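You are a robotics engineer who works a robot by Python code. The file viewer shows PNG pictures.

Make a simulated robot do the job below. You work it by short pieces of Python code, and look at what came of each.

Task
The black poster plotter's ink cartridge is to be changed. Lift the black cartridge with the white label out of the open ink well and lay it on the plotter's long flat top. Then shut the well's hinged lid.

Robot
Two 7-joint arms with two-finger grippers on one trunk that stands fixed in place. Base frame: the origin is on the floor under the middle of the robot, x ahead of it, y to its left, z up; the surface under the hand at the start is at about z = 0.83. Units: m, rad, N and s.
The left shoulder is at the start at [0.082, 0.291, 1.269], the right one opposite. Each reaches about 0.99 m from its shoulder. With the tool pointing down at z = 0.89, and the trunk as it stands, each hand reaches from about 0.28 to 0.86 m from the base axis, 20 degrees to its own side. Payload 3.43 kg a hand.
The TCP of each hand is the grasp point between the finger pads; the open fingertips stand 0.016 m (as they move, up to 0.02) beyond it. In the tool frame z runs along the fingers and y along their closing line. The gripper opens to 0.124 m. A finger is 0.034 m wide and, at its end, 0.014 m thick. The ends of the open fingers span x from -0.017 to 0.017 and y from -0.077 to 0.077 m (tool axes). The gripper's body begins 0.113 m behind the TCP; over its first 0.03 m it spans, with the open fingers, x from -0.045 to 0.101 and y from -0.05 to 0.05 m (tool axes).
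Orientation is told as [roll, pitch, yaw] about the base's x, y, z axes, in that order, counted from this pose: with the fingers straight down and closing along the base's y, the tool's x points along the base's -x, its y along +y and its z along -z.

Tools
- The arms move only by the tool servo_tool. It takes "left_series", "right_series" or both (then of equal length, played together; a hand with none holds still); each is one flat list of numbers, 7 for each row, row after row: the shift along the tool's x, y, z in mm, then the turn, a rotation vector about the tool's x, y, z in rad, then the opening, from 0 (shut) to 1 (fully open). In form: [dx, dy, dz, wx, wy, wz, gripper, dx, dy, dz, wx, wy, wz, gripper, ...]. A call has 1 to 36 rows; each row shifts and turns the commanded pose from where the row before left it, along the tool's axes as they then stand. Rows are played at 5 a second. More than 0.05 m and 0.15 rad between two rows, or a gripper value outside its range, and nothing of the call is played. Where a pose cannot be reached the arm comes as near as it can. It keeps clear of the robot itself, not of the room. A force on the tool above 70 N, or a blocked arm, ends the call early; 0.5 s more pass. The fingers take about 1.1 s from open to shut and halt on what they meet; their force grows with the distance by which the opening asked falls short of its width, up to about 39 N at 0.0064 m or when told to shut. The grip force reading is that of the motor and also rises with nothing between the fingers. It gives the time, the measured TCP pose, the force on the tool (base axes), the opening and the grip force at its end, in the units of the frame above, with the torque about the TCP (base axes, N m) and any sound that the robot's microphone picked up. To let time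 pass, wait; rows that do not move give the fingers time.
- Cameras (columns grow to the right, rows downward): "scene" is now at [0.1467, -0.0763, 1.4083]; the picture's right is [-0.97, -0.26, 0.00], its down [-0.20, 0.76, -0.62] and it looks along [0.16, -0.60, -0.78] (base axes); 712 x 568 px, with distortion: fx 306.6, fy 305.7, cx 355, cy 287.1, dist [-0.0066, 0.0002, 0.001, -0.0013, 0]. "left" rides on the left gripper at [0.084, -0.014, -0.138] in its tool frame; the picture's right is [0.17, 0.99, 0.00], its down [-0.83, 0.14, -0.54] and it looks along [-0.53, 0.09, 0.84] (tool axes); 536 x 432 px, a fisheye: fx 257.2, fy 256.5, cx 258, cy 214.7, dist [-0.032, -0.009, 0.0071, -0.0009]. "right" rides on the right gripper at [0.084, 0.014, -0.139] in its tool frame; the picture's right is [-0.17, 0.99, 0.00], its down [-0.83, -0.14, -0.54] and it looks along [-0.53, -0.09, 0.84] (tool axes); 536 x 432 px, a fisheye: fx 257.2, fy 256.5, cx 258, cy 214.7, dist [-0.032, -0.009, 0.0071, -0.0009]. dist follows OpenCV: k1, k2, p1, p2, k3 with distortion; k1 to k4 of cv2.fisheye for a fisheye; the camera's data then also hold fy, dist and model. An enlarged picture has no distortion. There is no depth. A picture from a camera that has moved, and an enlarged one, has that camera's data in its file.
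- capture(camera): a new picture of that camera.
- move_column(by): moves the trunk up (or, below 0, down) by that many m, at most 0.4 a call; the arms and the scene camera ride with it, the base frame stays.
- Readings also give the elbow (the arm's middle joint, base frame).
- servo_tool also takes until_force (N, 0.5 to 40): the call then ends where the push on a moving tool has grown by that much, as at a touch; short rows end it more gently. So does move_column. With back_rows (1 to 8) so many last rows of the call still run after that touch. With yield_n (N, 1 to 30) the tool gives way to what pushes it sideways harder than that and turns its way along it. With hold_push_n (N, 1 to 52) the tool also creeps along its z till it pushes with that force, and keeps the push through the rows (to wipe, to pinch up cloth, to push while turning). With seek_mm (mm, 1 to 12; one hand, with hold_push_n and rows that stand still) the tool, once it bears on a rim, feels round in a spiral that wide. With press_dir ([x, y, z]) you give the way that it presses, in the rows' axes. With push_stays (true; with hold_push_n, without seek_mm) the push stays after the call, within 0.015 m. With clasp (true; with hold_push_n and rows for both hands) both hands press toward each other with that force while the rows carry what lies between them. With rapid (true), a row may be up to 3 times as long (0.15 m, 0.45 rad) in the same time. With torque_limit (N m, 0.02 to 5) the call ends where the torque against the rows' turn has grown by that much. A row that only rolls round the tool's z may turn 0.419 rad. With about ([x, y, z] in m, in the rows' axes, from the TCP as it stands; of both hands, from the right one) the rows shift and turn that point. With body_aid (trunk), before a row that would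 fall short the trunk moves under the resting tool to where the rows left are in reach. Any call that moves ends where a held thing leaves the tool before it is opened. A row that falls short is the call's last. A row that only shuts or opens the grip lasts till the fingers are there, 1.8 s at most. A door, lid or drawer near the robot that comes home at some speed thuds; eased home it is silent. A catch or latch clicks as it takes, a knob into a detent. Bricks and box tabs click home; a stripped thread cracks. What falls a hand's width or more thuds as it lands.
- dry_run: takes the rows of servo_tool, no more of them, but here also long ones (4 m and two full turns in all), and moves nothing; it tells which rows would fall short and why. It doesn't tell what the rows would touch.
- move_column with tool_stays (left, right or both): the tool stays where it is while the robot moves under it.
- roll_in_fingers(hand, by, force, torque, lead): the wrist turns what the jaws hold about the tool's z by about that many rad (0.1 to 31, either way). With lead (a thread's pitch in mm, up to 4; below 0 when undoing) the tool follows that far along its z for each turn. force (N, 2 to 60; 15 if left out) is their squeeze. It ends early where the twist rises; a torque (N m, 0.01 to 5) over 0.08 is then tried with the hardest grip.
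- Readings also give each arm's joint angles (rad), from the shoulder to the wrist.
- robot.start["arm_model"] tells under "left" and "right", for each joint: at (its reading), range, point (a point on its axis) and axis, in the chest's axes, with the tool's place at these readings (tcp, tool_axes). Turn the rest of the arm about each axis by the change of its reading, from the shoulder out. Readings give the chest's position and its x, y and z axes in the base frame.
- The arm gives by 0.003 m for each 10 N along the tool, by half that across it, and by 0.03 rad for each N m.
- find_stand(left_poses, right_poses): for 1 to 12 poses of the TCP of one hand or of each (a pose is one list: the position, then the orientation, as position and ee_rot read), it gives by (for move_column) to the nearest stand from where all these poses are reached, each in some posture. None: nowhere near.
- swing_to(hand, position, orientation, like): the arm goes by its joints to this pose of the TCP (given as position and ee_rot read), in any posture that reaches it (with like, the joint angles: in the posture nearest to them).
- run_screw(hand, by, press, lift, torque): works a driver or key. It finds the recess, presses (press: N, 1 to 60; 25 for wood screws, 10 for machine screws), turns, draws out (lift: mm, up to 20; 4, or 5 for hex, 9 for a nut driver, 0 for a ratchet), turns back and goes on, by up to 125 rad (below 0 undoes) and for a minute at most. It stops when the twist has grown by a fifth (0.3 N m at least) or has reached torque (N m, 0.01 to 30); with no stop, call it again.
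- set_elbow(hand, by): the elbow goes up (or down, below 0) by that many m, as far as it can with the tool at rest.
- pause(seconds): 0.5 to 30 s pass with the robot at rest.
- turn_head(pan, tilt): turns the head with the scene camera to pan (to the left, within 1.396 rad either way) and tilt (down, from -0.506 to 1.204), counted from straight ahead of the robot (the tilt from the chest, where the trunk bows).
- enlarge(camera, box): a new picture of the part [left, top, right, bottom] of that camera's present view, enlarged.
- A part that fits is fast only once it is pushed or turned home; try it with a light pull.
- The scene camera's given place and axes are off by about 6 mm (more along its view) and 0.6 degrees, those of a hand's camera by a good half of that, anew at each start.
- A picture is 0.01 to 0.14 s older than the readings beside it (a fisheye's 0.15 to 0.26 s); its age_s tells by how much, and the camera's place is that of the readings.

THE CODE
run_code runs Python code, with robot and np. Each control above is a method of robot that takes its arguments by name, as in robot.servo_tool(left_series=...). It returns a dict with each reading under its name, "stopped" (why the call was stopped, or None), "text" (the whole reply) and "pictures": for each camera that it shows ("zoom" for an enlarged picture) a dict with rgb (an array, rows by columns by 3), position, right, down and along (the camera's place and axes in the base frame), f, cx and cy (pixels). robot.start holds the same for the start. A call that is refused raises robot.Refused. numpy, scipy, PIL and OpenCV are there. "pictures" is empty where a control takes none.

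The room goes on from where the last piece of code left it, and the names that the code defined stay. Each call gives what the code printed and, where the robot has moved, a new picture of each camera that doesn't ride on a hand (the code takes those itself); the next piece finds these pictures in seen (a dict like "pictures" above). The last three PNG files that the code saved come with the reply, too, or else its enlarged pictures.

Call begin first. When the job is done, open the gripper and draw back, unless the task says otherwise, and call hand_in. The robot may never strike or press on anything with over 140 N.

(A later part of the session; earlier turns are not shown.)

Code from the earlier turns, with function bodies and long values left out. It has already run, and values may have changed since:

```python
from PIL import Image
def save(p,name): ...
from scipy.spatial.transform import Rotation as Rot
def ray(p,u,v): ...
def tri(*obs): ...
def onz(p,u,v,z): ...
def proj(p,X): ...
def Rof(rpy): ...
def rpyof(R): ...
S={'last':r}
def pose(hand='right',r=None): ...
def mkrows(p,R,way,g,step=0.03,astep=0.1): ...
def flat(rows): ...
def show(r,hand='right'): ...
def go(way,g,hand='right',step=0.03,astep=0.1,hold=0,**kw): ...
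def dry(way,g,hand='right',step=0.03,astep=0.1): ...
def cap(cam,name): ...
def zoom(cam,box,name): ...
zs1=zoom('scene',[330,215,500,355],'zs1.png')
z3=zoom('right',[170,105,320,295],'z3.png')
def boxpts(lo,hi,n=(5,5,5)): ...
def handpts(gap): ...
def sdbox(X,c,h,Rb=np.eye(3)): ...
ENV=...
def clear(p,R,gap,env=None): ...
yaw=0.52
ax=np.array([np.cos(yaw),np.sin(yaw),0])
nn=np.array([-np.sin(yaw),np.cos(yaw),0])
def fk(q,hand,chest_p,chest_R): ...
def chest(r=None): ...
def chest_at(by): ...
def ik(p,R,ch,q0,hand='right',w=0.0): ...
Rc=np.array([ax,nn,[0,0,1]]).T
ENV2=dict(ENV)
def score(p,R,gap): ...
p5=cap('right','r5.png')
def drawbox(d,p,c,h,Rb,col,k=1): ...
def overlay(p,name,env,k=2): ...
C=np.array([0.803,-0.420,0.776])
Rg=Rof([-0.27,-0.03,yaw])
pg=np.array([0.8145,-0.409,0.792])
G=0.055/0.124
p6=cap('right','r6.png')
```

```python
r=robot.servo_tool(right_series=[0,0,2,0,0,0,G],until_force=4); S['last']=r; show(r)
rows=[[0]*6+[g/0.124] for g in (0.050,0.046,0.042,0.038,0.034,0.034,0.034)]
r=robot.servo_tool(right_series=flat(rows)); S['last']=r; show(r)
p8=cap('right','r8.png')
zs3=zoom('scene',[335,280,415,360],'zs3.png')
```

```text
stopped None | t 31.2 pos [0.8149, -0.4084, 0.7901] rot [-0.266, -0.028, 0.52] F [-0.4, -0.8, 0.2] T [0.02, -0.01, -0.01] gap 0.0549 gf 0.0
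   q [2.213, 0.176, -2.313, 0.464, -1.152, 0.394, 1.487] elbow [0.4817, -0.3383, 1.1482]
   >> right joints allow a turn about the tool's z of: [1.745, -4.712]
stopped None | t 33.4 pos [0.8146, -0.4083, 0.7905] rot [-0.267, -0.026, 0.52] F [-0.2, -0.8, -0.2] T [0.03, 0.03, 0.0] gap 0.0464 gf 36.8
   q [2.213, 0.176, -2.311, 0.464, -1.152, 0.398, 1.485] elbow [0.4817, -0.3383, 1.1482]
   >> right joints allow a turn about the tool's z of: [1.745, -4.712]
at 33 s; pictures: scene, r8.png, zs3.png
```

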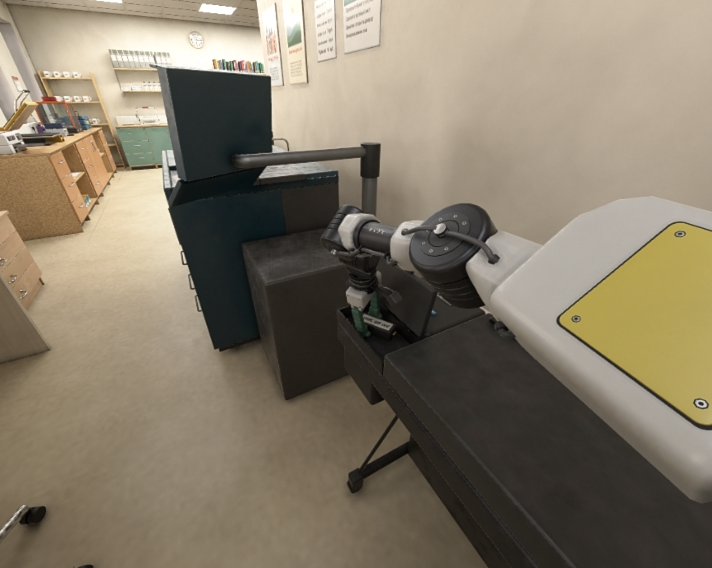

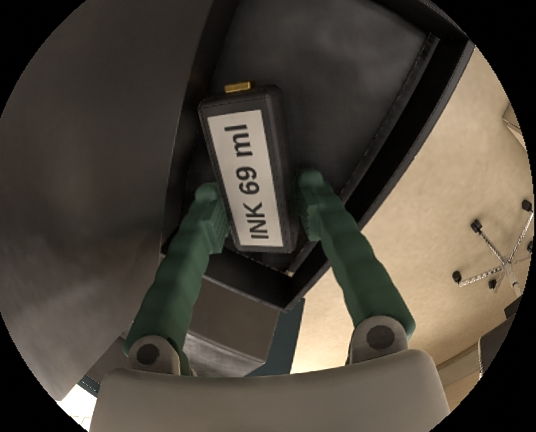

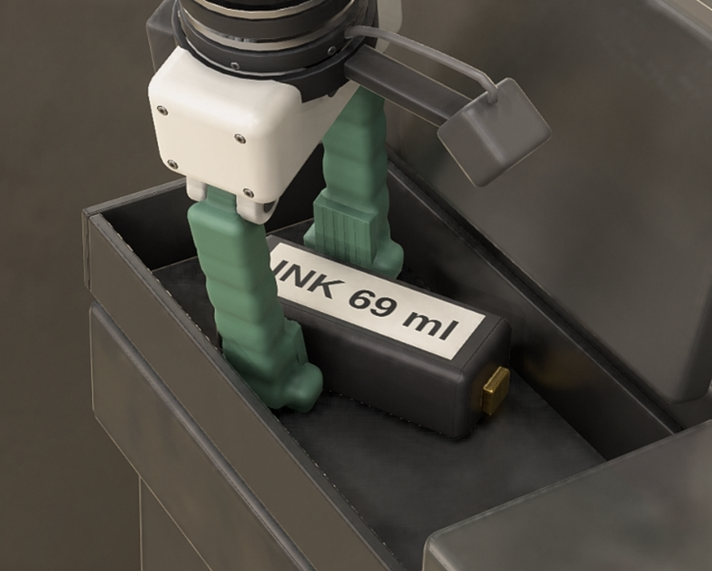

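```python
GH=0.25
p_gr,R_gr=pose()
Cg=C+nn*0.0015
cart_tool=(Cg+boxpts([-0.06,-0.02,-0.019],[0.053,0.02,0.019],(9,3,3))@Rc.T-p_gr)@R_gr
def cclear(p,R):
    X=p+cart_tool@R.T
    return sorted([(round(float(sdbox(X,c,h,Rb).min()),4),'cart',e) for e,(c,h,Rb) in ENV.items()]+clear(p,R,0.047))[:4]
r=go([(p_gr+np.array([0,0.001,0.010]),R_gr)],GH,step=0.004,until_force=6)
p9=cap('right','r9.png')
zs3=zoom('scene',[335,280,415,360],'zs3.png')
Rz=lambda a: Rot.from_euler('z',a).as_matrix()
R2=Rz(-0.30)@R_gr
way=[(np.array([0.785,-0.404,0.808]),R2),(np.array([0.775,-0.392,0.85]),R2),(np.array([0.76,-0.385,0.91]),R2)]
p,R=pose()
for w in way:
    for t in (0.33,0.66,1):
        Rt=R@Rot.from_rotvec(Rot.from_matrix(R.T@w[1]).as_rotvec()*t).as_matrix()
        print(cclear(p+(w[0]-p)*t,Rt))
    p,R=w
dry(way,GH,step=0.01,astep=0.06)
```

```text
stopped None | t 34.5 pos [0.816, -0.4078, 0.8003] rot [-0.268, -0.028, 0.52] F [-0.1, 0.2, -1.3] T [0.0, -0.01, 0.03] gap 0.0459 gf 36.0
   q [2.231, 0.18, -2.302, 0.475, -1.168, 0.391, 1.482] elbow [0.4855, -0.3364, 1.1528]
   >> right joints allow a turn about the tool's z of: [1.745, -4.712]
[(0.004, 'f+', 'front'), (0.0065, 'f-', 'lid'), (0.0122, 'cart', 'floor'), (0.0136, 'cart', 'back')]
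[(0.005, 'f+', 'front'), (0.0071, 'f-', 'lid'), (0.0148, 'cart', 'floor'), (0.0197, 'f+', 'floor')]
[(0.0046, 'f+', 'front'), (0.0073, 'f-', 'lid'), (0.0175, 'cart', 'floor'), (0.021, 'cart', 'lid')]
[(0.0074, 'f+', 'front'), (0.0092, 'f-', 'lid'), (0.0142, 'cart', 'lid'), (0.0192, 'cart', 'front')]
[(0.0098, 'f+', 'front'), (0.0131, 'f-', 'lid'), (0.0154, 'cart', 'front'), (0.0187, 'cart', 'lid')]
[(0.018, 'f-', 'lid'), (0.0199, 'cart', 'front'), (0.0218, 'cart', 'lid'), (0.0223, 'f+', 'front')]
[(0.0242, 'cart', 'lid'), (0.0242, 'f-', 'lid'), (0.0339, 'cart', 'top'), (0.0374, 'cart', 'front')]
[(0.0303, 'cart', 'lid'), (0.0303, 'f-', 'lid'), (0.0406, 'cart', 'top'), (0.0526, 'cart', 'back')]
[(0.0366, 'f-', 'lid'), (0.0367, 'cart', 'lid'), (0.0552, 'cart', 'top'), (0.0669, 'cart', 'back')]
17 every row is in reach
at 34 s; pictures: scene, r9.png, zs3.png
```

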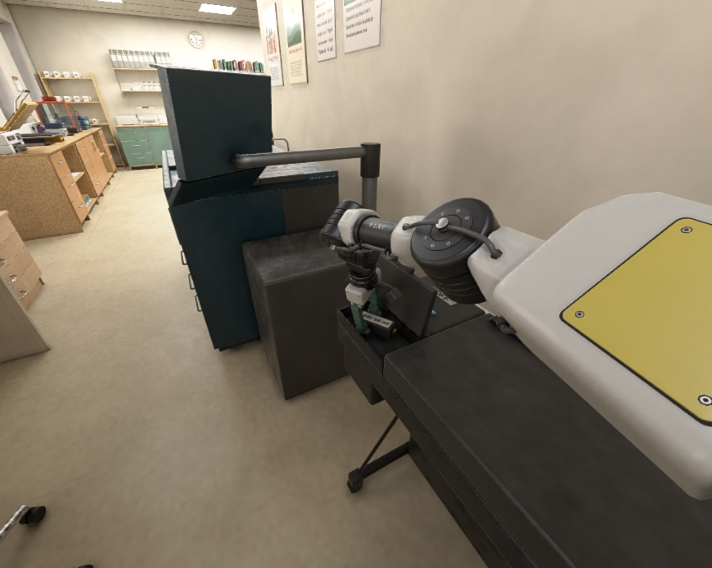

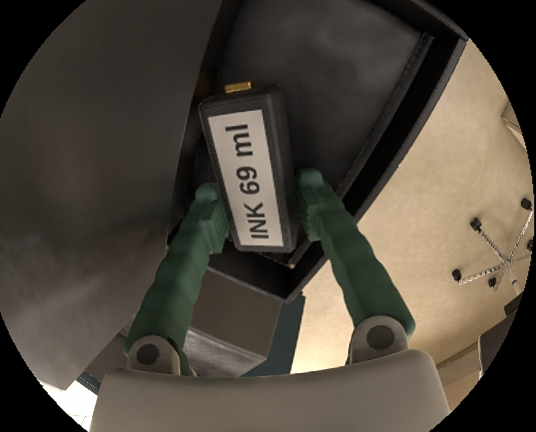

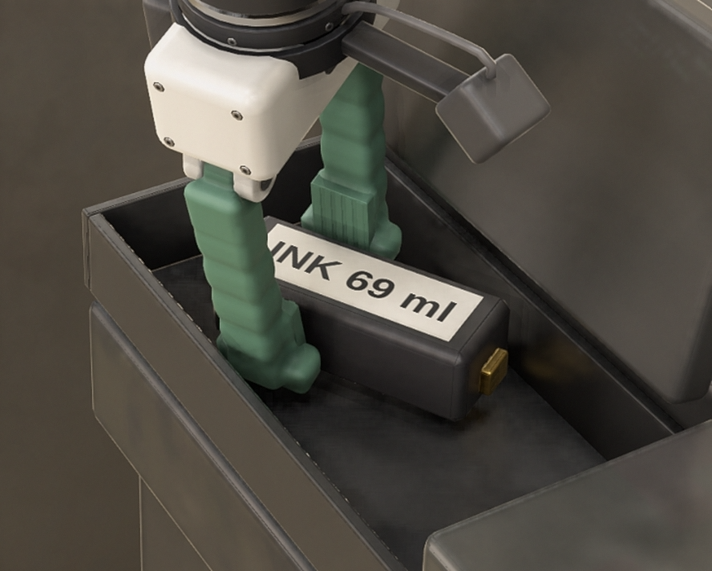

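```python
r=go(way[:1],GH,step=0.008,astep=0.06,until_force=6)
if not r['stopped']:
    r=go(way[1:],GH,step=0.012,astep=0.06,until_force=6)
p10=cap('right','r10.png')
zs3=zoom('scene',[320,240,450,370],'zs3.png')
```

```text
stopped None | t 36.4 pos [0.7837, -0.4039, 0.8081] rot [-0.267, -0.031, 0.225] F [0.1, 0.3, -1.9] T [0.01, 0.0, -0.04] gap 0.0459 gf 36.0
   q [2.257, 0.239, -2.149, 0.607, -1.309, 0.227, 1.761] elbow [0.4819, -0.3595, 1.1706]
   >> right joints allow a turn about the tool's z of: [1.571, -5.061]
stopped None | t 41.1 pos [0.7595, -0.3854, 0.911] rot [-0.267, -0.027, 0.22] F [0.3, 0.5, -1.0] T [0.0, -0.01, 0.02] gap 0.0459 gf 35.8
   q [2.489, 0.29, -2.218, 0.895, -1.388, 0.312, 1.906] elbow [0.4666, -0.3736, 1.2559]
   >> right joints allow a turn about the tool's z of: [1.047, -5.061]
at 41 s; pictures: scene, r10.png, zs3.png
```

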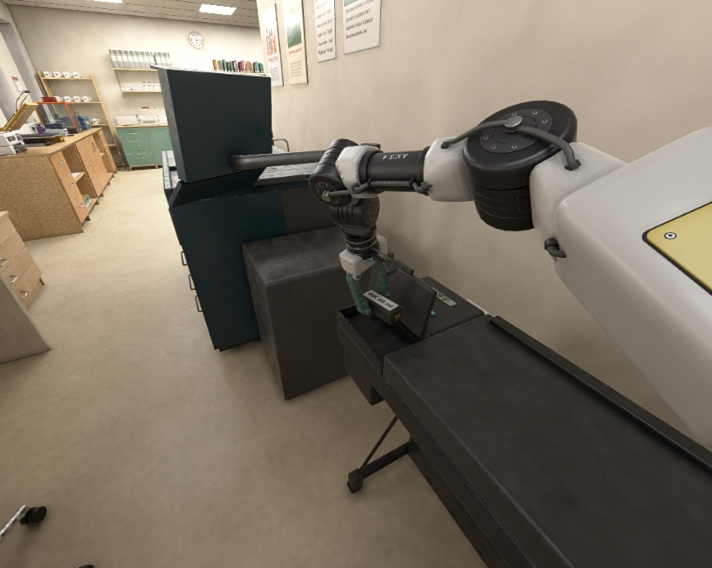

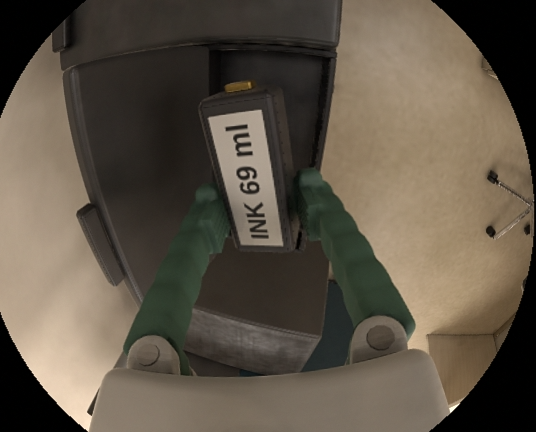

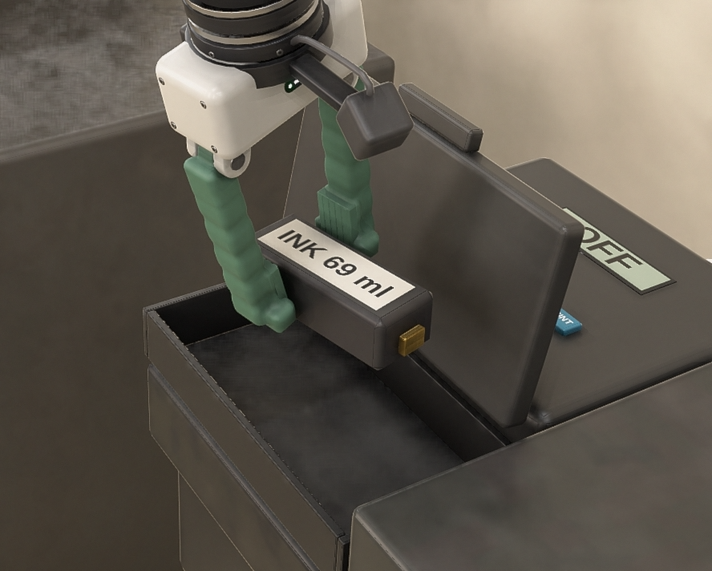

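```python
R3=Rz(-0.15)@R_gr
way=[(np.array([0.62,-0.385,0.91]),R2),(np.array([0.56,-0.41,0.905]),R2),(np.array([0.49,-0.49,0.893]),R3)]
p,R=pose()
for w in way:
    for t in (0.5,1):
        Rt=R@Rot.from_rotvec(Rot.from_matrix(R.T@w[1]).as_rotvec()*t).as_matrix()
        print(cclear(p+(w[0]-p)*t,Rt)[:2])
    p,R=w
p,R=pose(); rows=mkrows(p,R,way+[(np.array([0.49,-0.49,0.855]),R3)],GH,0.015,0.06)
t=robot.dry_run(right_series=flat(rows))['text']; print(t)
if 'every row' in t:
    r=go(way,GH,step=0.015,astep=0.06,hold=2)
    p11=cap('right','r11.png')
```

```text
[(0.0365, 'f-', 'lid'), (0.0448, 'cart', 'lid')]
[(0.047, 'f-', 'lid'), (0.0505, 'cart', 'top')]
[(0.048, 'cart', 'top'), (0.0528, 'f+', 'top')]
[(0.0455, 'cart', 'top'), (0.0503, 'f+', 'top')]
[(0.0395, 'cart', 'top'), (0.0443, 'f+', 'top')]
[(0.0335, 'cart', 'top'), (0.0383, 'f+', 'top')]
every row is in reach
stopped None | t 46.3 pos [0.4926, -0.4883, 0.8938] rot [-0.272, -0.019, 0.365] F [0.4, 0.4, -1.2] T [-0.02, 0.0, 0.02] gap 0.0459 gf 35.5
   q [2.84, 1.054, -2.272, 2.162, -1.456, -0.037, 2.222] elbow [0.2802, -0.6138, 1.2727]
   >> right joints allow a turn about the tool's z of: [0.698, -5.236]
at 46 s; pictures: scene, r11.png
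```

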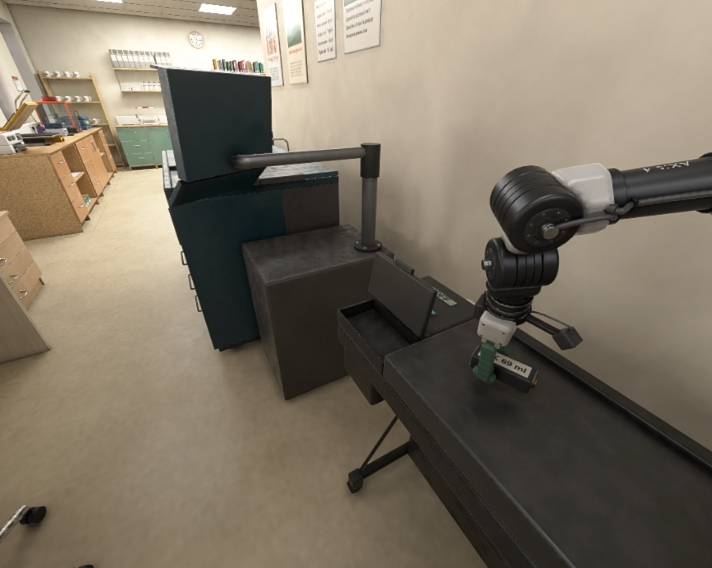

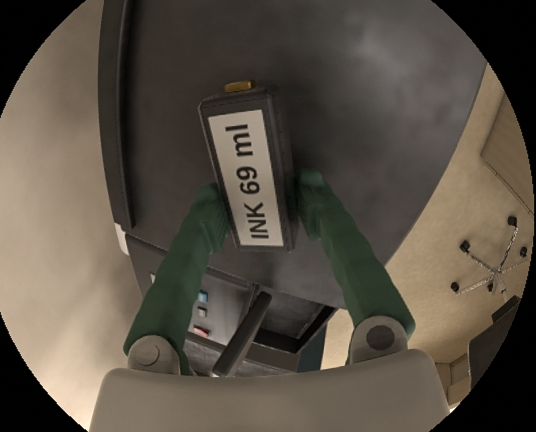

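```python
p,R=pose()
r=go([(np.array([p[0],p[1],0.873]),R3)],GH,step=0.007,until_force=3)
if not r['stopped']:
    r=go([(np.array([p[0],p[1],0.850]),R3)],GH,step=0.0012,until_force=2.5)
r=robot.pause(seconds=0.6); S['last']=r; show(r)
p12=cap('right','r12.png')
zs3=zoom('scene',[450,315,560,425],'zs3.png')
```

```text
stopped None | t 47.6 pos [0.4895, -0.4893, 0.8729] rot [-0.264, -0.026, 0.373] F [0.9, -0.2, -0.5] T [0.04, -0.01, 0.0] gap 0.0459 gf 35.4
   q [2.819, 1.061, -2.309, 2.164, -1.407, -0.079, 2.211] elbow [0.2823, -0.617, 1.2643]
   >> right joints allow a turn about the tool's z of: [0.698, -5.236]
stopped stopped in row 13 (right hand): the force on the tool changed by as much as was asked; the commanded pose now lies on the row's line, as far along as the tool got | t 50.8 pos [0.491, -0.4889, 0.8597] rot [-0.264, -0.026, 0.373] F [-0.1, -0.7, -0.3] T [0.0, 0.0, 0.0] gap 0.0459 gf 35.7
   q [2.782, 1.056, -2.309, 2.154, -1.384, -0.106, 2.213] elbow [0.2844, -0.6139, 1.2592]
   >> right joints allow a turn about the tool's z of: [0.698, -5.236]
   >> stopped in row 13 (right hand): the force on the tool changed by as much as was asked; the commanded pose now lies on the row's line, as far along as the tool got
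stopped None | t 51.4 pos [0.491, -0.4889, 0.8597] rot [-0.264, -0.026, 0.373] F [-1.0, 0.1, -0.6] T [0.01, 0.0, 0.03] gap 0.0459 gf 35.8
   q [2.782, 1.056, -2.309, 2.154, -1.384, -0.106, 2.211] elbow [0.2844, -0.6139, 1.2592]
at 51 s; pictures: scene, r12.png, zs3.png
```

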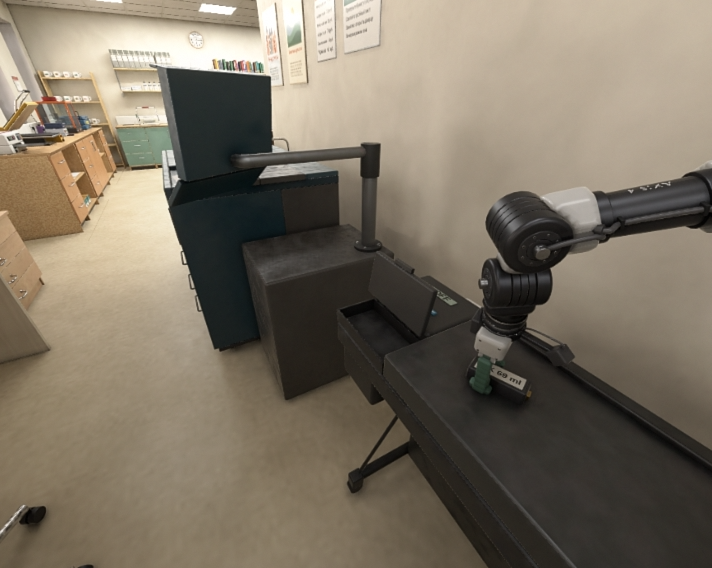

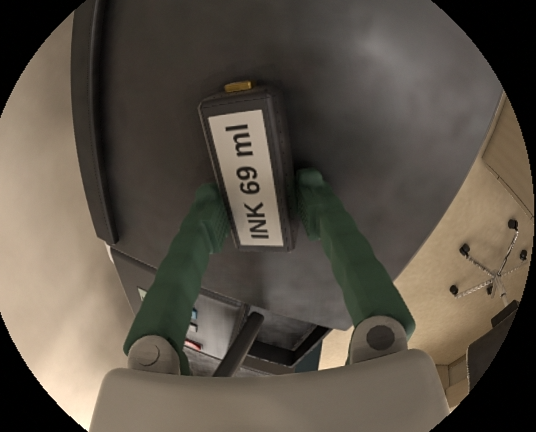

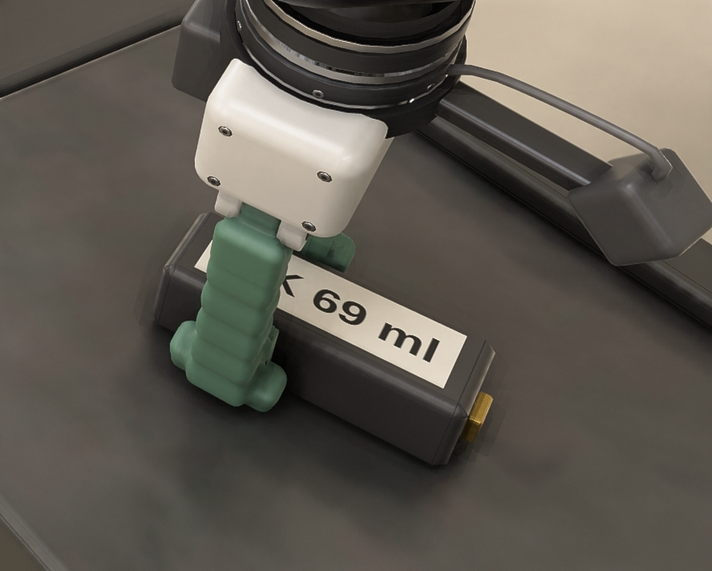

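```python
rows=[[0]*6+[g/0.124] for g in (0.042,0.047,0.052,0.057,0.062,0.062)]
r=robot.servo_tool(right_series=flat(rows)); S['last']=r; show(r)
p,R=pose()
way=[(p-0.03*R[:,2],R),(p-0.07*R[:,2]+np.array([0.02,0,0]),R)]
dry(way,0.5,step=0.01)
r=go(way,0.5,step=0.01,until_force=5)
p13=cap('right','r13.png')
zs3=zoom('scene',[450,315,560,425],'zs3.png')
zs4=zoom('scene',[325,240,475,380],'zs4.png')
```

```text
stopped None | t 53.3 pos [0.491, -0.4889, 0.8598] rot [-0.264, -0.026, 0.373] F [-1.2, -0.6, 0.1] T [-0.02, -0.01, -0.01] gap 0.062 gf 0.0
   q [2.782, 1.056, -2.309, 2.154, -1.384, -0.105, 2.211] elbow [0.2844, -0.6139, 1.2592]
   >> right joints allow a turn about the tool's z of: [0.698, -5.236]
8 every row is in reach
stopped None | t 56.6 pos [0.5034, -0.4713, 0.9284] rot [-0.264, -0.026, 0.373] F [-0.5, 0.2, -0.1] T [0.01, -0.01, 0.01] gap 0.062 gf 0.2
   q [2.932, 0.995, -2.271, 2.149, -1.468, 0.068, 2.227] elbow [0.2829, -0.6004, 1.297]
   >> right joints allow a turn about the tool's z of: [0.698, -5.236]
at 57 s; pictures: scene, r13.png, zs3.png, zs4.png
```

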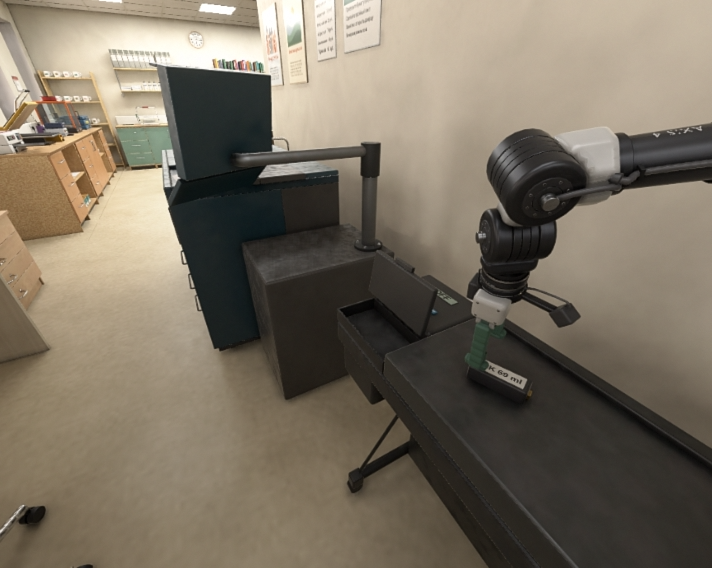

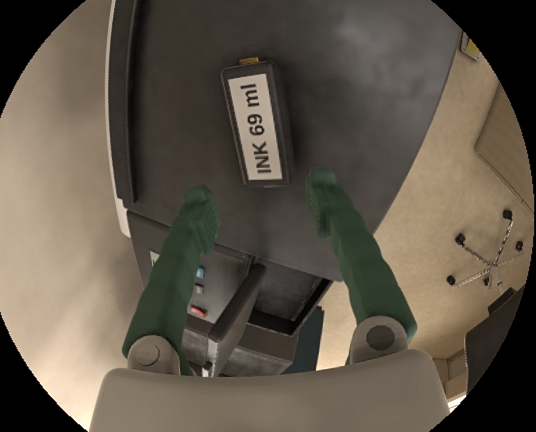

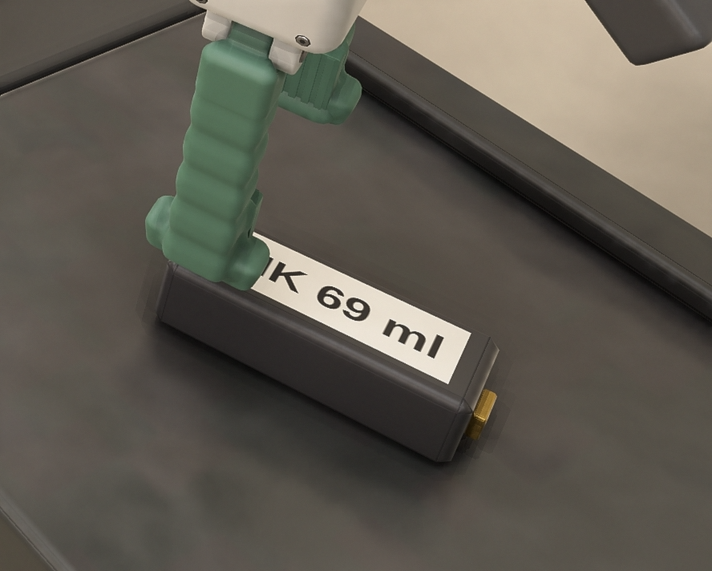

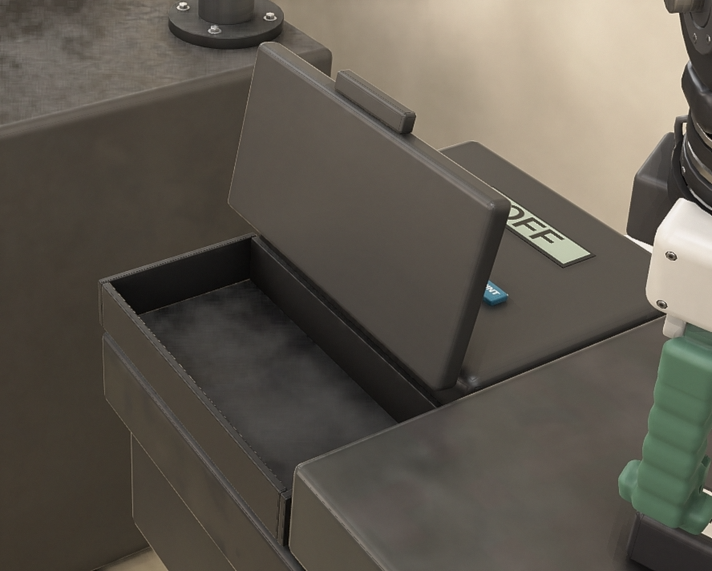

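```python
print('tab near top inner',tri((zs4,405,116),(zs1,362,153),(z3,175,327)))
print('tab near top outer',tri((zs4,416,113),(zs1,371,150),(z3,160,333)))
print('tab far top inner',tri((zs4,337,72),(zs1,303,106),(z3,204,433)))
print('tab far bottom inner',tri((zs4,335,91),(zs1,301,123),(z3,212,421),(p5,84,224)))
print('tab near bottom inner',tri((zs4,402,133),(zs1,360,170),(z3,183,324),(p5,66,130)))
print('lid top near inner',tri((zs4,492,208),(zs1,434,248),(z3,134,181)))
print('lid top near outer',tri((zs4,510,201),(zs1,449,243),(z3,113,181)))
H=np.array([0.78,-0.475,0.825]); A0=np.radians(101.6)
def lidpose(A,psi,rad=0.152,off=-0.006,x=0.765):
    u=np.array([0,np.cos(A),np.sin(A)]); n=np.array([0,-np.sin(A),np.cos(A)])
    p=np.array([x,H[1],H[2]])+rad*u+off*n
    R=Rot.from_euler('x',A-np.pi/2).as_matrix()@Rof([0,-psi,0])
    return p,R
for by in (0.0,-0.11):
  ch=chest() if by<0 else (np.array([0.066,0,1.27]),Rot.from_euler('y',0.52).as_matrix())
  for psi in (0.4,0.6,0.8):
    q=np.array([2.5,0.5,-2.2,1.3,-1.0,0.3,2.0]); print(by,psi)
    for A in np.radians([101,80,60,40,20,0]):
        p_,R_=lidpose(A,psi)
        q,_=ik(p_,R_,ch,q,w=0.01); q,e=ik(p_,R_,ch,q,w=0.001)
        print('     ',round(float(e),4),q.round(2),fk(q,'right',*ch)[2][3].round(2))
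```

```text
tab near top inner (array([ 0.7343, -0.4703,  0.9827]), [0.0017, 0.0022, 0.002])
tab near top outer (array([ 0.7369, -0.4796,  0.9811]), [0.0012, 0.002, 0.0013])
tab far top inner (array([ 0.8128, -0.4773,  0.9741]), [0.0005, 0.0008, 0.0013])
tab far bottom inner (array([ 0.8141, -0.4767,  0.9603]), [0.0005, 0.0006, 0.0014, 0.0009])
tab near bottom inner (array([ 0.7431, -0.475 ,  0.9628]), [0.0018, 0.003, 0.0018, 0.0038])
lid top near inner (array([ 0.6643, -0.4778,  0.9552]), [0.0004, 0.0012, 0.0013])
lid top near outer (array([ 0.6613, -0.4866,  0.9585]), [0.0008, 0.0008, 0.0016])
0.0 0.4
      0.0 [ 2.38  0.82 -2.16  1.13 -0.83  0.36  2.07] [ 0.36 -0.55  1.32]
      0.0 [ 2.43  0.63 -2.23  1.32 -0.99 -0.01  2.24] [ 0.4  -0.5   1.35]
      0.0 [ 2.37  0.33 -2.31  1.29 -1.18 -0.2   2.42] [ 0.45 -0.39  1.34]
      0.0 [ 2.19  0.   -2.44  1.02 -1.37 -0.27  2.49] [ 0.47 -0.27  1.27]
      0.0 [ 1.72 -0.28 -2.08  0.08 -1.32 -0.9   1.87] [ 0.42 -0.16  1.12]
      0.0124 [ 1.47 -0.18 -1.8   0.17  0.   -1.57  0.62] [ 0.38 -0.19  1.04]
0.0 0.6
      0.0 [ 2.38  0.98 -2.15  1.38 -0.64  0.11  2.12] [ 0.32 -0.59  1.31]
      0.0 [ 2.43  0.77 -2.21  1.53 -0.84 -0.27  2.25] [ 0.37 -0.54  1.34]
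      0.0 [ 2.37  0.46 -2.27  1.51 -1.09 -0.49  2.45] [ 0.43 -0.44  1.34]
      0.0 [ 2.2   0.13 -2.36  1.28 -1.34 -0.58  2.58] [ 0.47 -0.32  1.28]
      0.0118 [ 1.89 -0.16 -2.52  0.72 -1.42 -0.63  2.4 ] [ 0.45 -0.21  1.16]
      0.0 [ 1.51 -0.22 -2.06  0.13 -0.81 -1.35  1.43] [ 0.38 -0.18  1.05]
0.0 0.8
      0.0 [ 2.34  1.09 -2.16  1.54 -0.42 -0.1   2.11] [ 0.28 -0.62  1.29]
      0.0 [ 2.39  0.89 -2.21  1.68 -0.63 -0.5   2.16] [ 0.34 -0.57  1.32]
      0.0 [ 2.32  0.59 -2.23  1.66 -0.94 -0.78  2.36] [ 0.41 -0.49  1.32]
      0.0 [ 2.16  0.27 -2.27  1.45 -1.3  -0.91  2.56] [ 0.46 -0.37  1.27]
      0.0048 [ 1.96 -0.05 -2.52  1.07 -1.42 -0.86  2.58] [ 0.46 -0.25  1.19]
      0.0 [ 1.59 -0.19 -2.52  0.42 -1.28 -1.08  2.1 ] [ 0.4  -0.2   1.06]
-0.11 0.4
      0.0 [ 2.67  0.84 -2.15  1.18 -1.03  0.4   2.05] [ 0.35 -0.56  1.27]
      0.0 [ 2.72  0.65 -2.21  1.38 -1.15  0.08  2.24] [ 0.39 -0.5   1.3 ]
      0.0 [ 2.66  0.37 -2.28  1.4  -1.3  -0.11  2.42] [ 0.44 -0.41  1.3 ]
      0.0 [ 2.54  0.03 -2.47  1.27 -1.42 -0.14  2.55] [ 0.47 -0.28  1.26]
      0.0703 [ 2.33 -0.07 -2.52  1.04 -1.42 -0.33  2.41] [ 0.48 -0.24  1.18]
      0.0 [ 1.78 -0.27 -1.77  0.08 -1.28 -1.53  1.68] [ 0.43 -0.16  1.  ]
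-0.11 0.6
      0.0 [ 2.67  1.02 -2.1   1.44 -0.87  0.15  2.13] [ 0.31 -0.6   1.25]
      0.0 [ 2.72  0.8  -2.16  1.6  -1.03 -0.18  2.28] [ 0.36 -0.55  1.28]
      0.0 [ 2.66  0.5  -2.23  1.63 -1.23 -0.38  2.48] [ 0.42 -0.45  1.3 ]
      0.0 [ 2.54  0.16 -2.38  1.5  -1.42 -0.44  2.65] [ 0.47 -0.33  1.27]
      0.0492 [ 2.36 -0.03 -2.52  1.24 -1.42 -0.5   2.52] [ 0.48 -0.26  1.2 ]
      0.0244 [ 1.73 -0.34 -2.42  0.08 -1.42 -0.98  1.93] [ 0.41 -0.14  0.97]
-0.11 0.8
      0.0 [ 2.64  1.15 -2.08  1.63 -0.68 -0.07  2.14] [ 0.27 -0.63  1.22]
      0.0 [ 2.68  0.94 -2.14  1.77 -0.88 -0.42  2.24] [ 0.33 -0.58  1.26]
      0.0 [ 2.63  0.63 -2.2   1.79 -1.14 -0.65  2.45] [ 0.4  -0.5   1.28]
      0.0 [ 2.51  0.28 -2.32  1.67 -1.42 -0.74  2.69] [ 0.46 -0.37  1.26]
      0.0359 [ 2.37  0.03 -2.52  1.43 -1.42 -0.73  2.61] [ 0.48 -0.28  1.2 ]
      0.0 [ 1.7   0.32 -1.56  1.24 -1.11 -1.96  1.43] [ 0.43 -0.38  0.98]
at 57 s; pictures: none, as the robot has not moved
```

```python
def lidpose2(A,B,psi,rad=0.152,off=-0.006,x=0.76):
    u=np.array([0,np.cos(A),np.sin(A)]); n=np.array([0,-np.sin(A),np.cos(A)])
    p=np.array([x,H[1],H[2]])+rad*u+off*n
    R=Rot.from_euler('x',B-np.pi/2).as_matrix()@Rof([0,-psi,0])
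    return p,R
for by in (0.0,-0.11):
  ch=chest() if by<0 else (np.array([0.066,0,1.27]),Rot.from_euler('y',0.52).as_matrix())
  for psi,Bend in ((0.15,45),(0.3,45),(0.3,30),(0.45,30)):
    q=np.array([2.5,0.5,-2.2,1.3,-1.0,0.3,2.0]); print(by,psi,Bend)
    for A in ([101,70,45,30,15,0]):
        B=Bend+(100-Bend)*A/101
        p_,R_=lidpose2(np.radians(A),np.radians(B),psi)
        q,_=ik(p_,R_,ch,q,w=0.01); q,e=ik(p_,R_,ch,q,w=0.001)
        print('     ',round(float(e),4),q.round(2),fk(q,'right',*ch)[2][3].round(2))
```

```text
0.0 0.15 45
      0.0 [ 2.35  0.52 -2.45  0.71 -0.95  0.82  1.98] [ 0.42 -0.47  1.32]
      0.0 [ 2.42  0.39 -2.42  1.   -1.04  0.44  2.23] [ 0.44 -0.42  1.35]
      0.0 [ 2.33  0.17 -2.47  0.97 -1.13  0.31  2.37] [ 0.46 -0.34  1.33]
      0.0 [ 2.22  0.02 -2.51  0.83 -1.2   0.26  2.38] [ 0.47 -0.28  1.28]
      0.0 [ 1.99 -0.15 -2.52  0.41 -1.34  0.19  2.21] [ 0.46 -0.21  1.2 ]
      0.0194 [ 1.83 -0.24 -2.52  0.21 -1.36  0.04  2.14] [ 0.43 -0.18  1.14]
0.0 0.3 45
      0.0 [ 2.38  0.73 -2.21  1.   -0.92  0.47  2.02] [ 0.38 -0.53  1.33]
      0.0 [ 2.41  0.56 -2.23  1.23 -1.03  0.14  2.26] [ 0.41 -0.47  1.35]
      0.0 [ 2.34  0.32 -2.28  1.2  -1.13 -0.02  2.41] [ 0.45 -0.39  1.33]
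      0.0 [ 2.25  0.17 -2.33  1.1  -1.19 -0.07  2.46] [ 0.47 -0.33  1.3 ]
      0.0 [ 2.13  0.01 -2.41  0.91 -1.24 -0.09  2.46] [ 0.47 -0.27  1.25]
      0.0 [ 1.94 -0.15 -2.51  0.58 -1.28 -0.09  2.37] [ 0.45 -0.21  1.18]
0.0 0.3 30
      0.0 [ 2.38  0.73 -2.21  1.   -0.92  0.47  2.02] [ 0.38 -0.53  1.33]
      0.0 [ 2.42  0.51 -2.26  1.23 -1.06  0.09  2.28] [ 0.42 -0.46  1.35]
      0.0 [ 2.32  0.22 -2.34  1.15 -1.21 -0.06  2.43] [ 0.46 -0.35  1.32]
      0.0 [ 2.2   0.03 -2.42  0.97 -1.29 -0.09  2.46] [ 0.47 -0.28  1.28]
      0.0 [ 1.99 -0.17 -2.51  0.61 -1.37 -0.12  2.36] [ 0.46 -0.21  1.2 ]
      0.0 [ 1.7  -0.21 -1.57  0.08 -1.03 -1.18  1.55] [ 0.43 -0.18  1.12]
0.0 0.45 30
      0.0 [ 2.39  0.88 -2.16  1.23 -0.79  0.26  2.1 ] [ 0.34 -0.57  1.32]
      0.0 [ 2.43  0.62 -2.22  1.42 -0.98 -0.12  2.32] [ 0.4  -0.5   1.35]
      0.0 [ 2.33  0.32 -2.29  1.35 -1.15 -0.29  2.5 ] [ 0.45 -0.39  1.33]
      0.0 [ 2.22  0.13 -2.35  1.2  -1.25 -0.34  2.55] [ 0.47 -0.32  1.29]
      0.0 [ 2.06 -0.05 -2.44  0.95 -1.33 -0.36  2.53] [ 0.47 -0.25  1.22]
      0.0 [ 1.81 -0.22 -2.52  0.48 -1.35 -0.41  2.33] [ 0.43 -0.19  1.13]
-0.11 0.15 45
      0.0 [ 2.65  0.52 -2.52  0.76 -1.1   0.91  1.92] [ 0.42 -0.47  1.28]
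      0.0 [ 2.71  0.39 -2.45  1.07 -1.15  0.54  2.19] [ 0.43 -0.42  1.32]
      0.0 [ 2.64  0.2  -2.46  1.11 -1.22  0.39  2.36] [ 0.45 -0.35  1.3 ]
      0.0 [ 2.56  0.06 -2.51  1.06 -1.26  0.33  2.42] [ 0.47 -0.3   1.27]
      0.0 [ 2.42 -0.05 -2.52  0.92 -1.36  0.24  2.4 ] [ 0.48 -0.25  1.22]
      0.0113 [ 2.28 -0.12 -2.52  0.8  -1.42  0.11  2.4 ] [ 0.48 -0.23  1.17]
-0.11 0.3 45
      0.0 [ 2.67  0.74 -2.21  1.04 -1.11  0.53  1.99] [ 0.38 -0.53  1.28]
      0.0 [ 2.7   0.58 -2.22  1.29 -1.18  0.23  2.24] [ 0.4  -0.48  1.3 ]
      0.0 [ 2.63  0.36 -2.25  1.32 -1.25  0.07  2.41] [ 0.44 -0.4   1.29]
      0.0 [ 2.55  0.22 -2.3   1.27 -1.3   0.    2.48] [ 0.46 -0.35  1.27]
      0.0 [ 2.46  0.08 -2.36  1.17 -1.35 -0.05  2.52] [ 0.48 -0.3   1.24]
      0.0 [ 2.33 -0.05 -2.45  1.02 -1.39 -0.08  2.53] [ 0.48 -0.25  1.19]
-0.11 0.3 30
      0.0 [ 2.67  0.74 -2.21  1.04 -1.11  0.53  1.99] [ 0.38 -0.53  1.28]
      0.0 [ 2.7   0.53 -2.24  1.29 -1.21  0.18  2.26] [ 0.41 -0.46  1.31]
      0.0 [ 2.61  0.26 -2.31  1.29 -1.32  0.03  2.44] [ 0.45 -0.37  1.29]
      0.0 [ 2.52  0.09 -2.37  1.2  -1.39 -0.03  2.5 ] [ 0.47 -0.3   1.26]
      0.0039 [ 2.4  -0.09 -2.52  1.06 -1.42 -0.03  2.53] [ 0.48 -0.24  1.21]
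      0.0419 [ 2.25 -0.11 -2.52  0.94 -1.42 -0.18  2.47] [ 0.48 -0.23  1.15]
-0.11 0.45 30
      0.0 [ 2.69  0.9  -2.13  1.28 -1.    0.31  2.08] [ 0.34 -0.57  1.26]
      0.0 [ 2.71  0.65 -2.18  1.49 -1.14 -0.02  2.33] [ 0.39 -0.5   1.3 ]
      0.0 [ 2.62  0.37 -2.25  1.48 -1.28 -0.19  2.51] [ 0.44 -0.4   1.29]
      0.0 [ 2.53  0.18 -2.31  1.4  -1.37 -0.25  2.59] [ 0.47 -0.34  1.26]
      0.0 [ 2.42 -0.   -2.44  1.26 -1.42 -0.26  2.64] [ 0.48 -0.27  1.22]
      0.0237 [ 2.28 -0.09 -2.52  1.09 -1.42 -0.31  2.57] [ 0.48 -0.24  1.16]
at 57 s; pictures: none, as the robot has not moved
```

```python
r=robot.move_column(by=0.06,tool_stays='both'); S['last']=r; show(r); print(r['trunk travel left (down, up)'],r['chest position'],r['left_position'])
pa,Ra=lidpose2(np.radians(101.6),np.radians(100),0.3,rad=0.215,x=0.745); print(pa,rpyof(Ra))
way=[(np.array([0.56,-0.50,1.0]),Rof([0.05,-0.25,0.1])),(np.array([0.63,-0.505,1.04]),Ra),(pa,Ra)]
p,R=pose(); t=robot.dry_run(right_series=flat(mkrows(p,R,way,0.3,0.02,0.07)))['text']; print(t)
if 'every row' in t:
    r=go(way,0.3,step=0.02,astep=0.07,hold=2)
    p14=cap('right','r14.png')
    zs5=zoom('scene',[325,220,475,380],'zs5.png')
```

```text
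stopped None | t 58.2 pos [0.5025, -0.4709, 0.9259] rot [-0.262, -0.026, 0.373] F [0.6, -0.4, 0.1] T [0.03, -0.02, -0.01] gap 0.062 gf 0.0
   q [2.752, 0.97, -2.327, 2.107, -1.349, -0.052, 2.232] elbow [0.2982, -0.5966, 1.3353]
[-0.369, 0.222] [0.0738, -0.0013, 1.225] [0.396, 0.3714, 1.2035]
[ 0.745      -0.5123543   1.03681515] [ 0.1825165  -0.29530388 -0.0536641 ]
every row is in reach
stopped None | t 62.8 pos [0.7463, -0.5129, 1.0381] rot [0.18, -0.296, -0.054] F [-0.3, 0.3, 0.7] T [0.0, -0.02, -0.01] gap 0.0369 gf 0.1
   q [2.59, 0.768, -2.11, 0.995, -1.208, 0.482, 1.89] elbow [0.3646, -0.5358, 1.3263]
   >> right joints allow a turn about the tool's z of: [1.222, -5.061]
at 63 s; pictures: scene, r14.png, zs5.png
```

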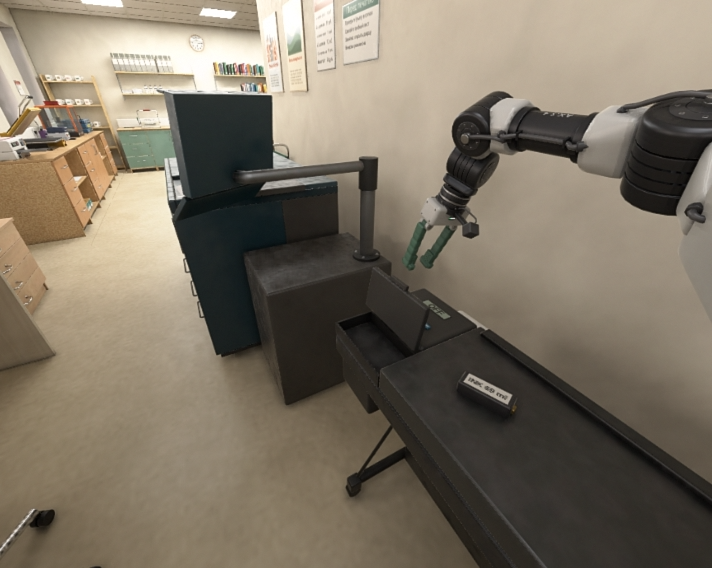

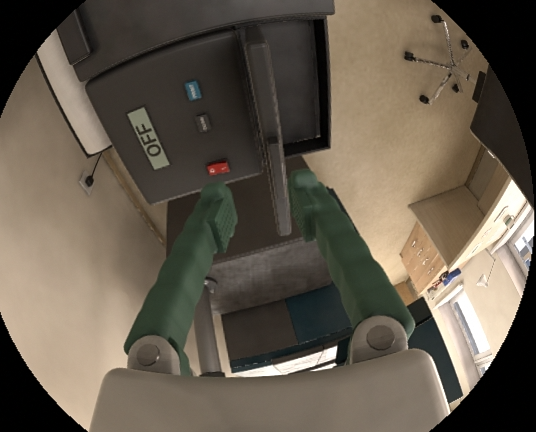

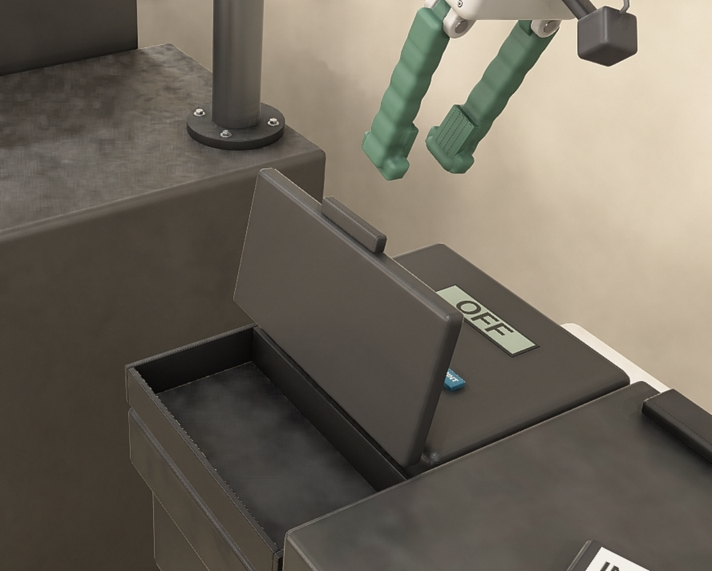

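```python
def bright(p,name,k=2,g=0.6):
    im=Image.fromarray(p['rgb']).point(lambda x:255*(x/255)**g); im.resize((im.width*k,im.height*k),Image.BICUBIC).save(name)
z7=robot.enlarge(camera='right',box=[215,120,335,245])['pictures']['zoom']; bright(z7,'z7.png')
z8=robot.enlarge(camera='right',box=[215,0,345,125])['pictures']['zoom']; bright(z8,'z8.png')
zs6=robot.enlarge(camera='scene',box=[360,260,450,365])['pictures']['zoom']; bright(zs6,'zs6.png',k=1)
```

```text
at 63 s; pictures: z7.png, z8.png, zs6.png
```

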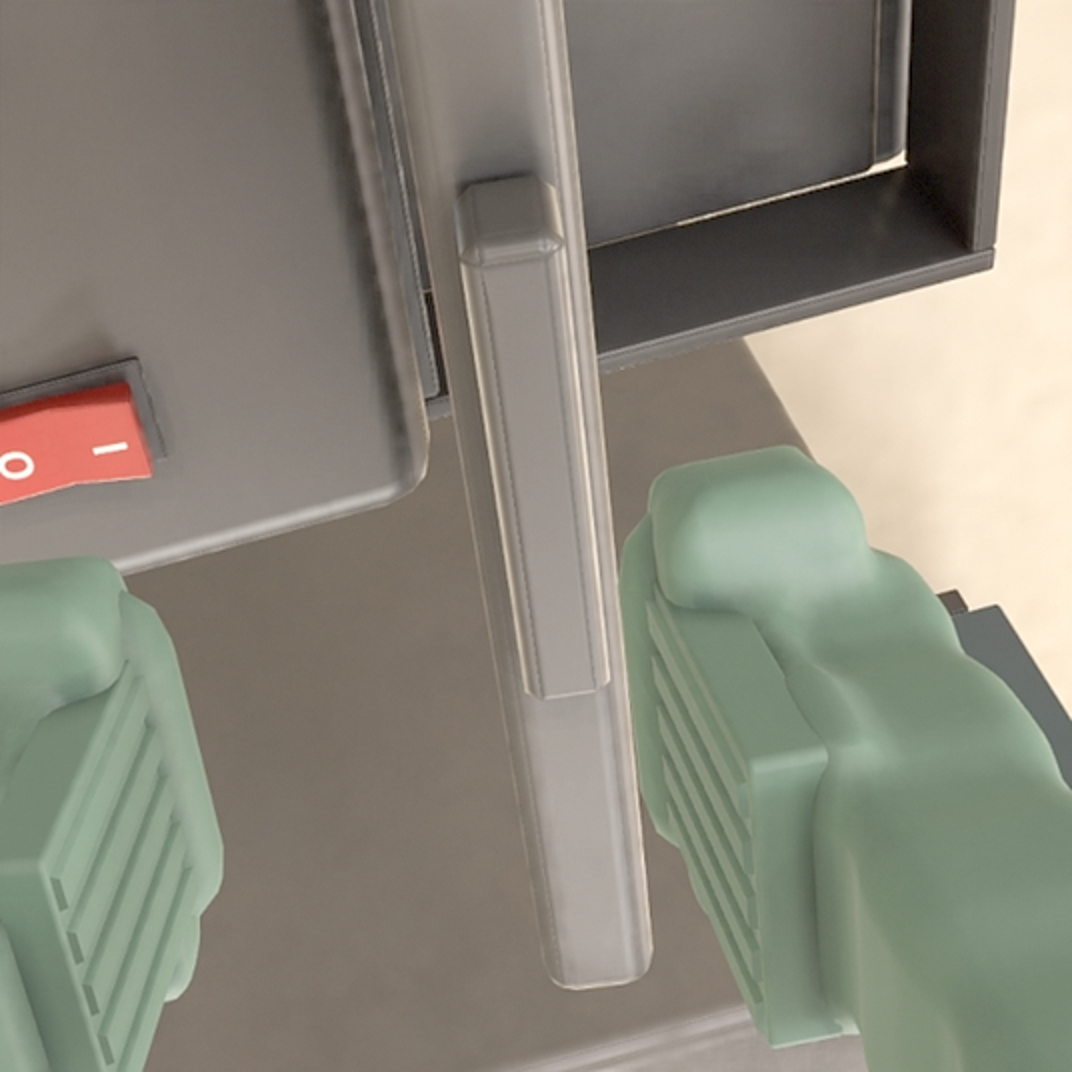

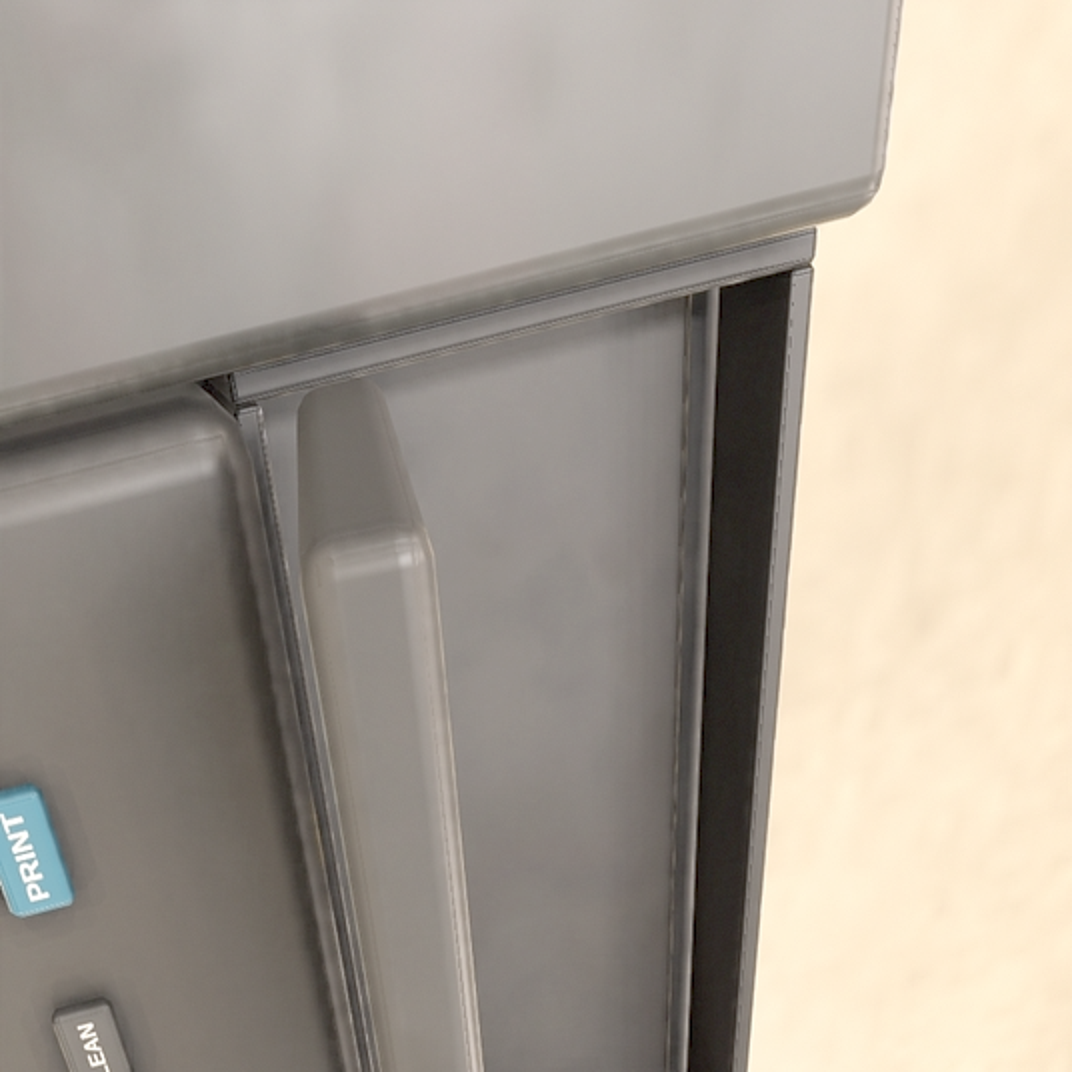

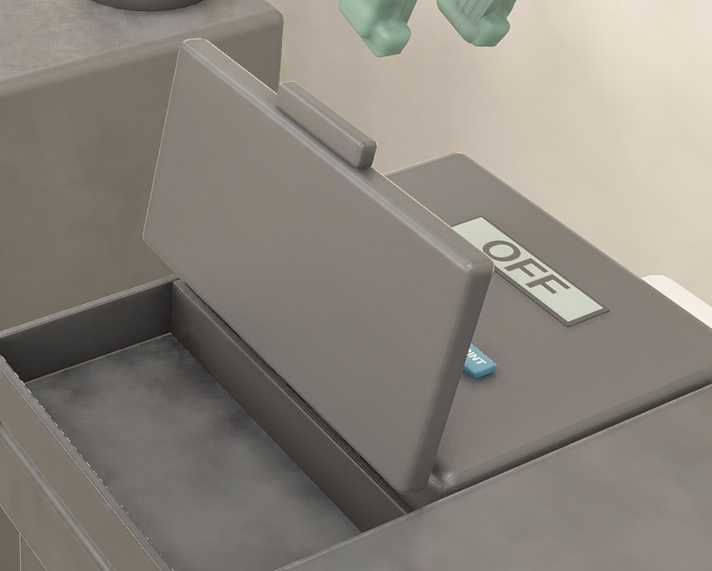

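```python
print('tab near top ctr',tri((z7,256,128),(zs6,368,143),(z3,167,330),(zs4,410,114)))
print('tab far top ctr',tri((z7,284,345),(zs6,288,84),(z3,197,434)))
print('tab near base ctr',tri((z7,250,91),(zs6,365,167)))
print('lid near top ctr',tri((z8,187,277),(zs6,480,263),(z3,123,178)))
print('lid far top ctr',tri((z7,300,492),(zs6,194,40),(z3,235,510)))
print('lid near bottom ctr',tri((z8,169,192),(zs6,412,491)))
for nm,(im,u,v,zz) in dict(tabL=(z7,230,128,0.973),tabR=(z7,282,124,0.973),tabL2=(z7,262,345,0.973),tabR2=(z7,305,340,0.973),lidL=(z8,151,285,0.954),lidR=(z8,217,278,0.954),lidLb=(z8,149,205,0.833),lidRb=(z8,192,198,0.833),backrim=(z8,118,205,0.80),frontrim=(z8,406,135,0.80),frontfar=(z7,497,128,0.80)).items(): print(nm,onz(im,u,v,zz))
```

```text
tab near top ctr (array([ 0.7461, -0.4833,  0.972 ]), [0.0033, 0.0019, 0.0057, 0.0017])
tab far top ctr (array([ 0.8161, -0.4849,  0.9696]), [0.0008, 0.001, 0.0012])
tab near base ctr (array([ 0.7483, -0.4837,  0.959 ]), [0.0003, 0.0003])
lid near top ctr (array([ 0.6638, -0.4821,  0.9562]), [0.0013, 0.0007, 0.0014])
lid far top ctr (array([ 0.9018, -0.4832,  0.9551]), [0.0008, 0.0013, 0.0016])
lid near bottom ctr (array([ 0.6637, -0.4612,  0.8318]), [0.0002, 0.0002])
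tabL [ 0.7458 -0.4914  0.973 ]
tabR [ 0.7481 -0.4808  0.973 ]
tabL2 [ 0.8097 -0.4918  0.973 ]
tabR2 [ 0.8122 -0.4808  0.973 ]
lidL [ 0.6653 -0.4913  0.954 ]
lidR [ 0.6673 -0.4739  0.954 ]
lidLb [ 0.666  -0.4698  0.833 ]
lidRb [ 0.6671 -0.4527  0.833 ]
backrim [ 0.6678 -0.4778  0.8   ]
frontrim [ 0.6689 -0.3496  0.8   ]
frontfar [ 0.9016 -0.3495  0.8   ]
at 63 s; pictures: none, as the robot has not moved
```

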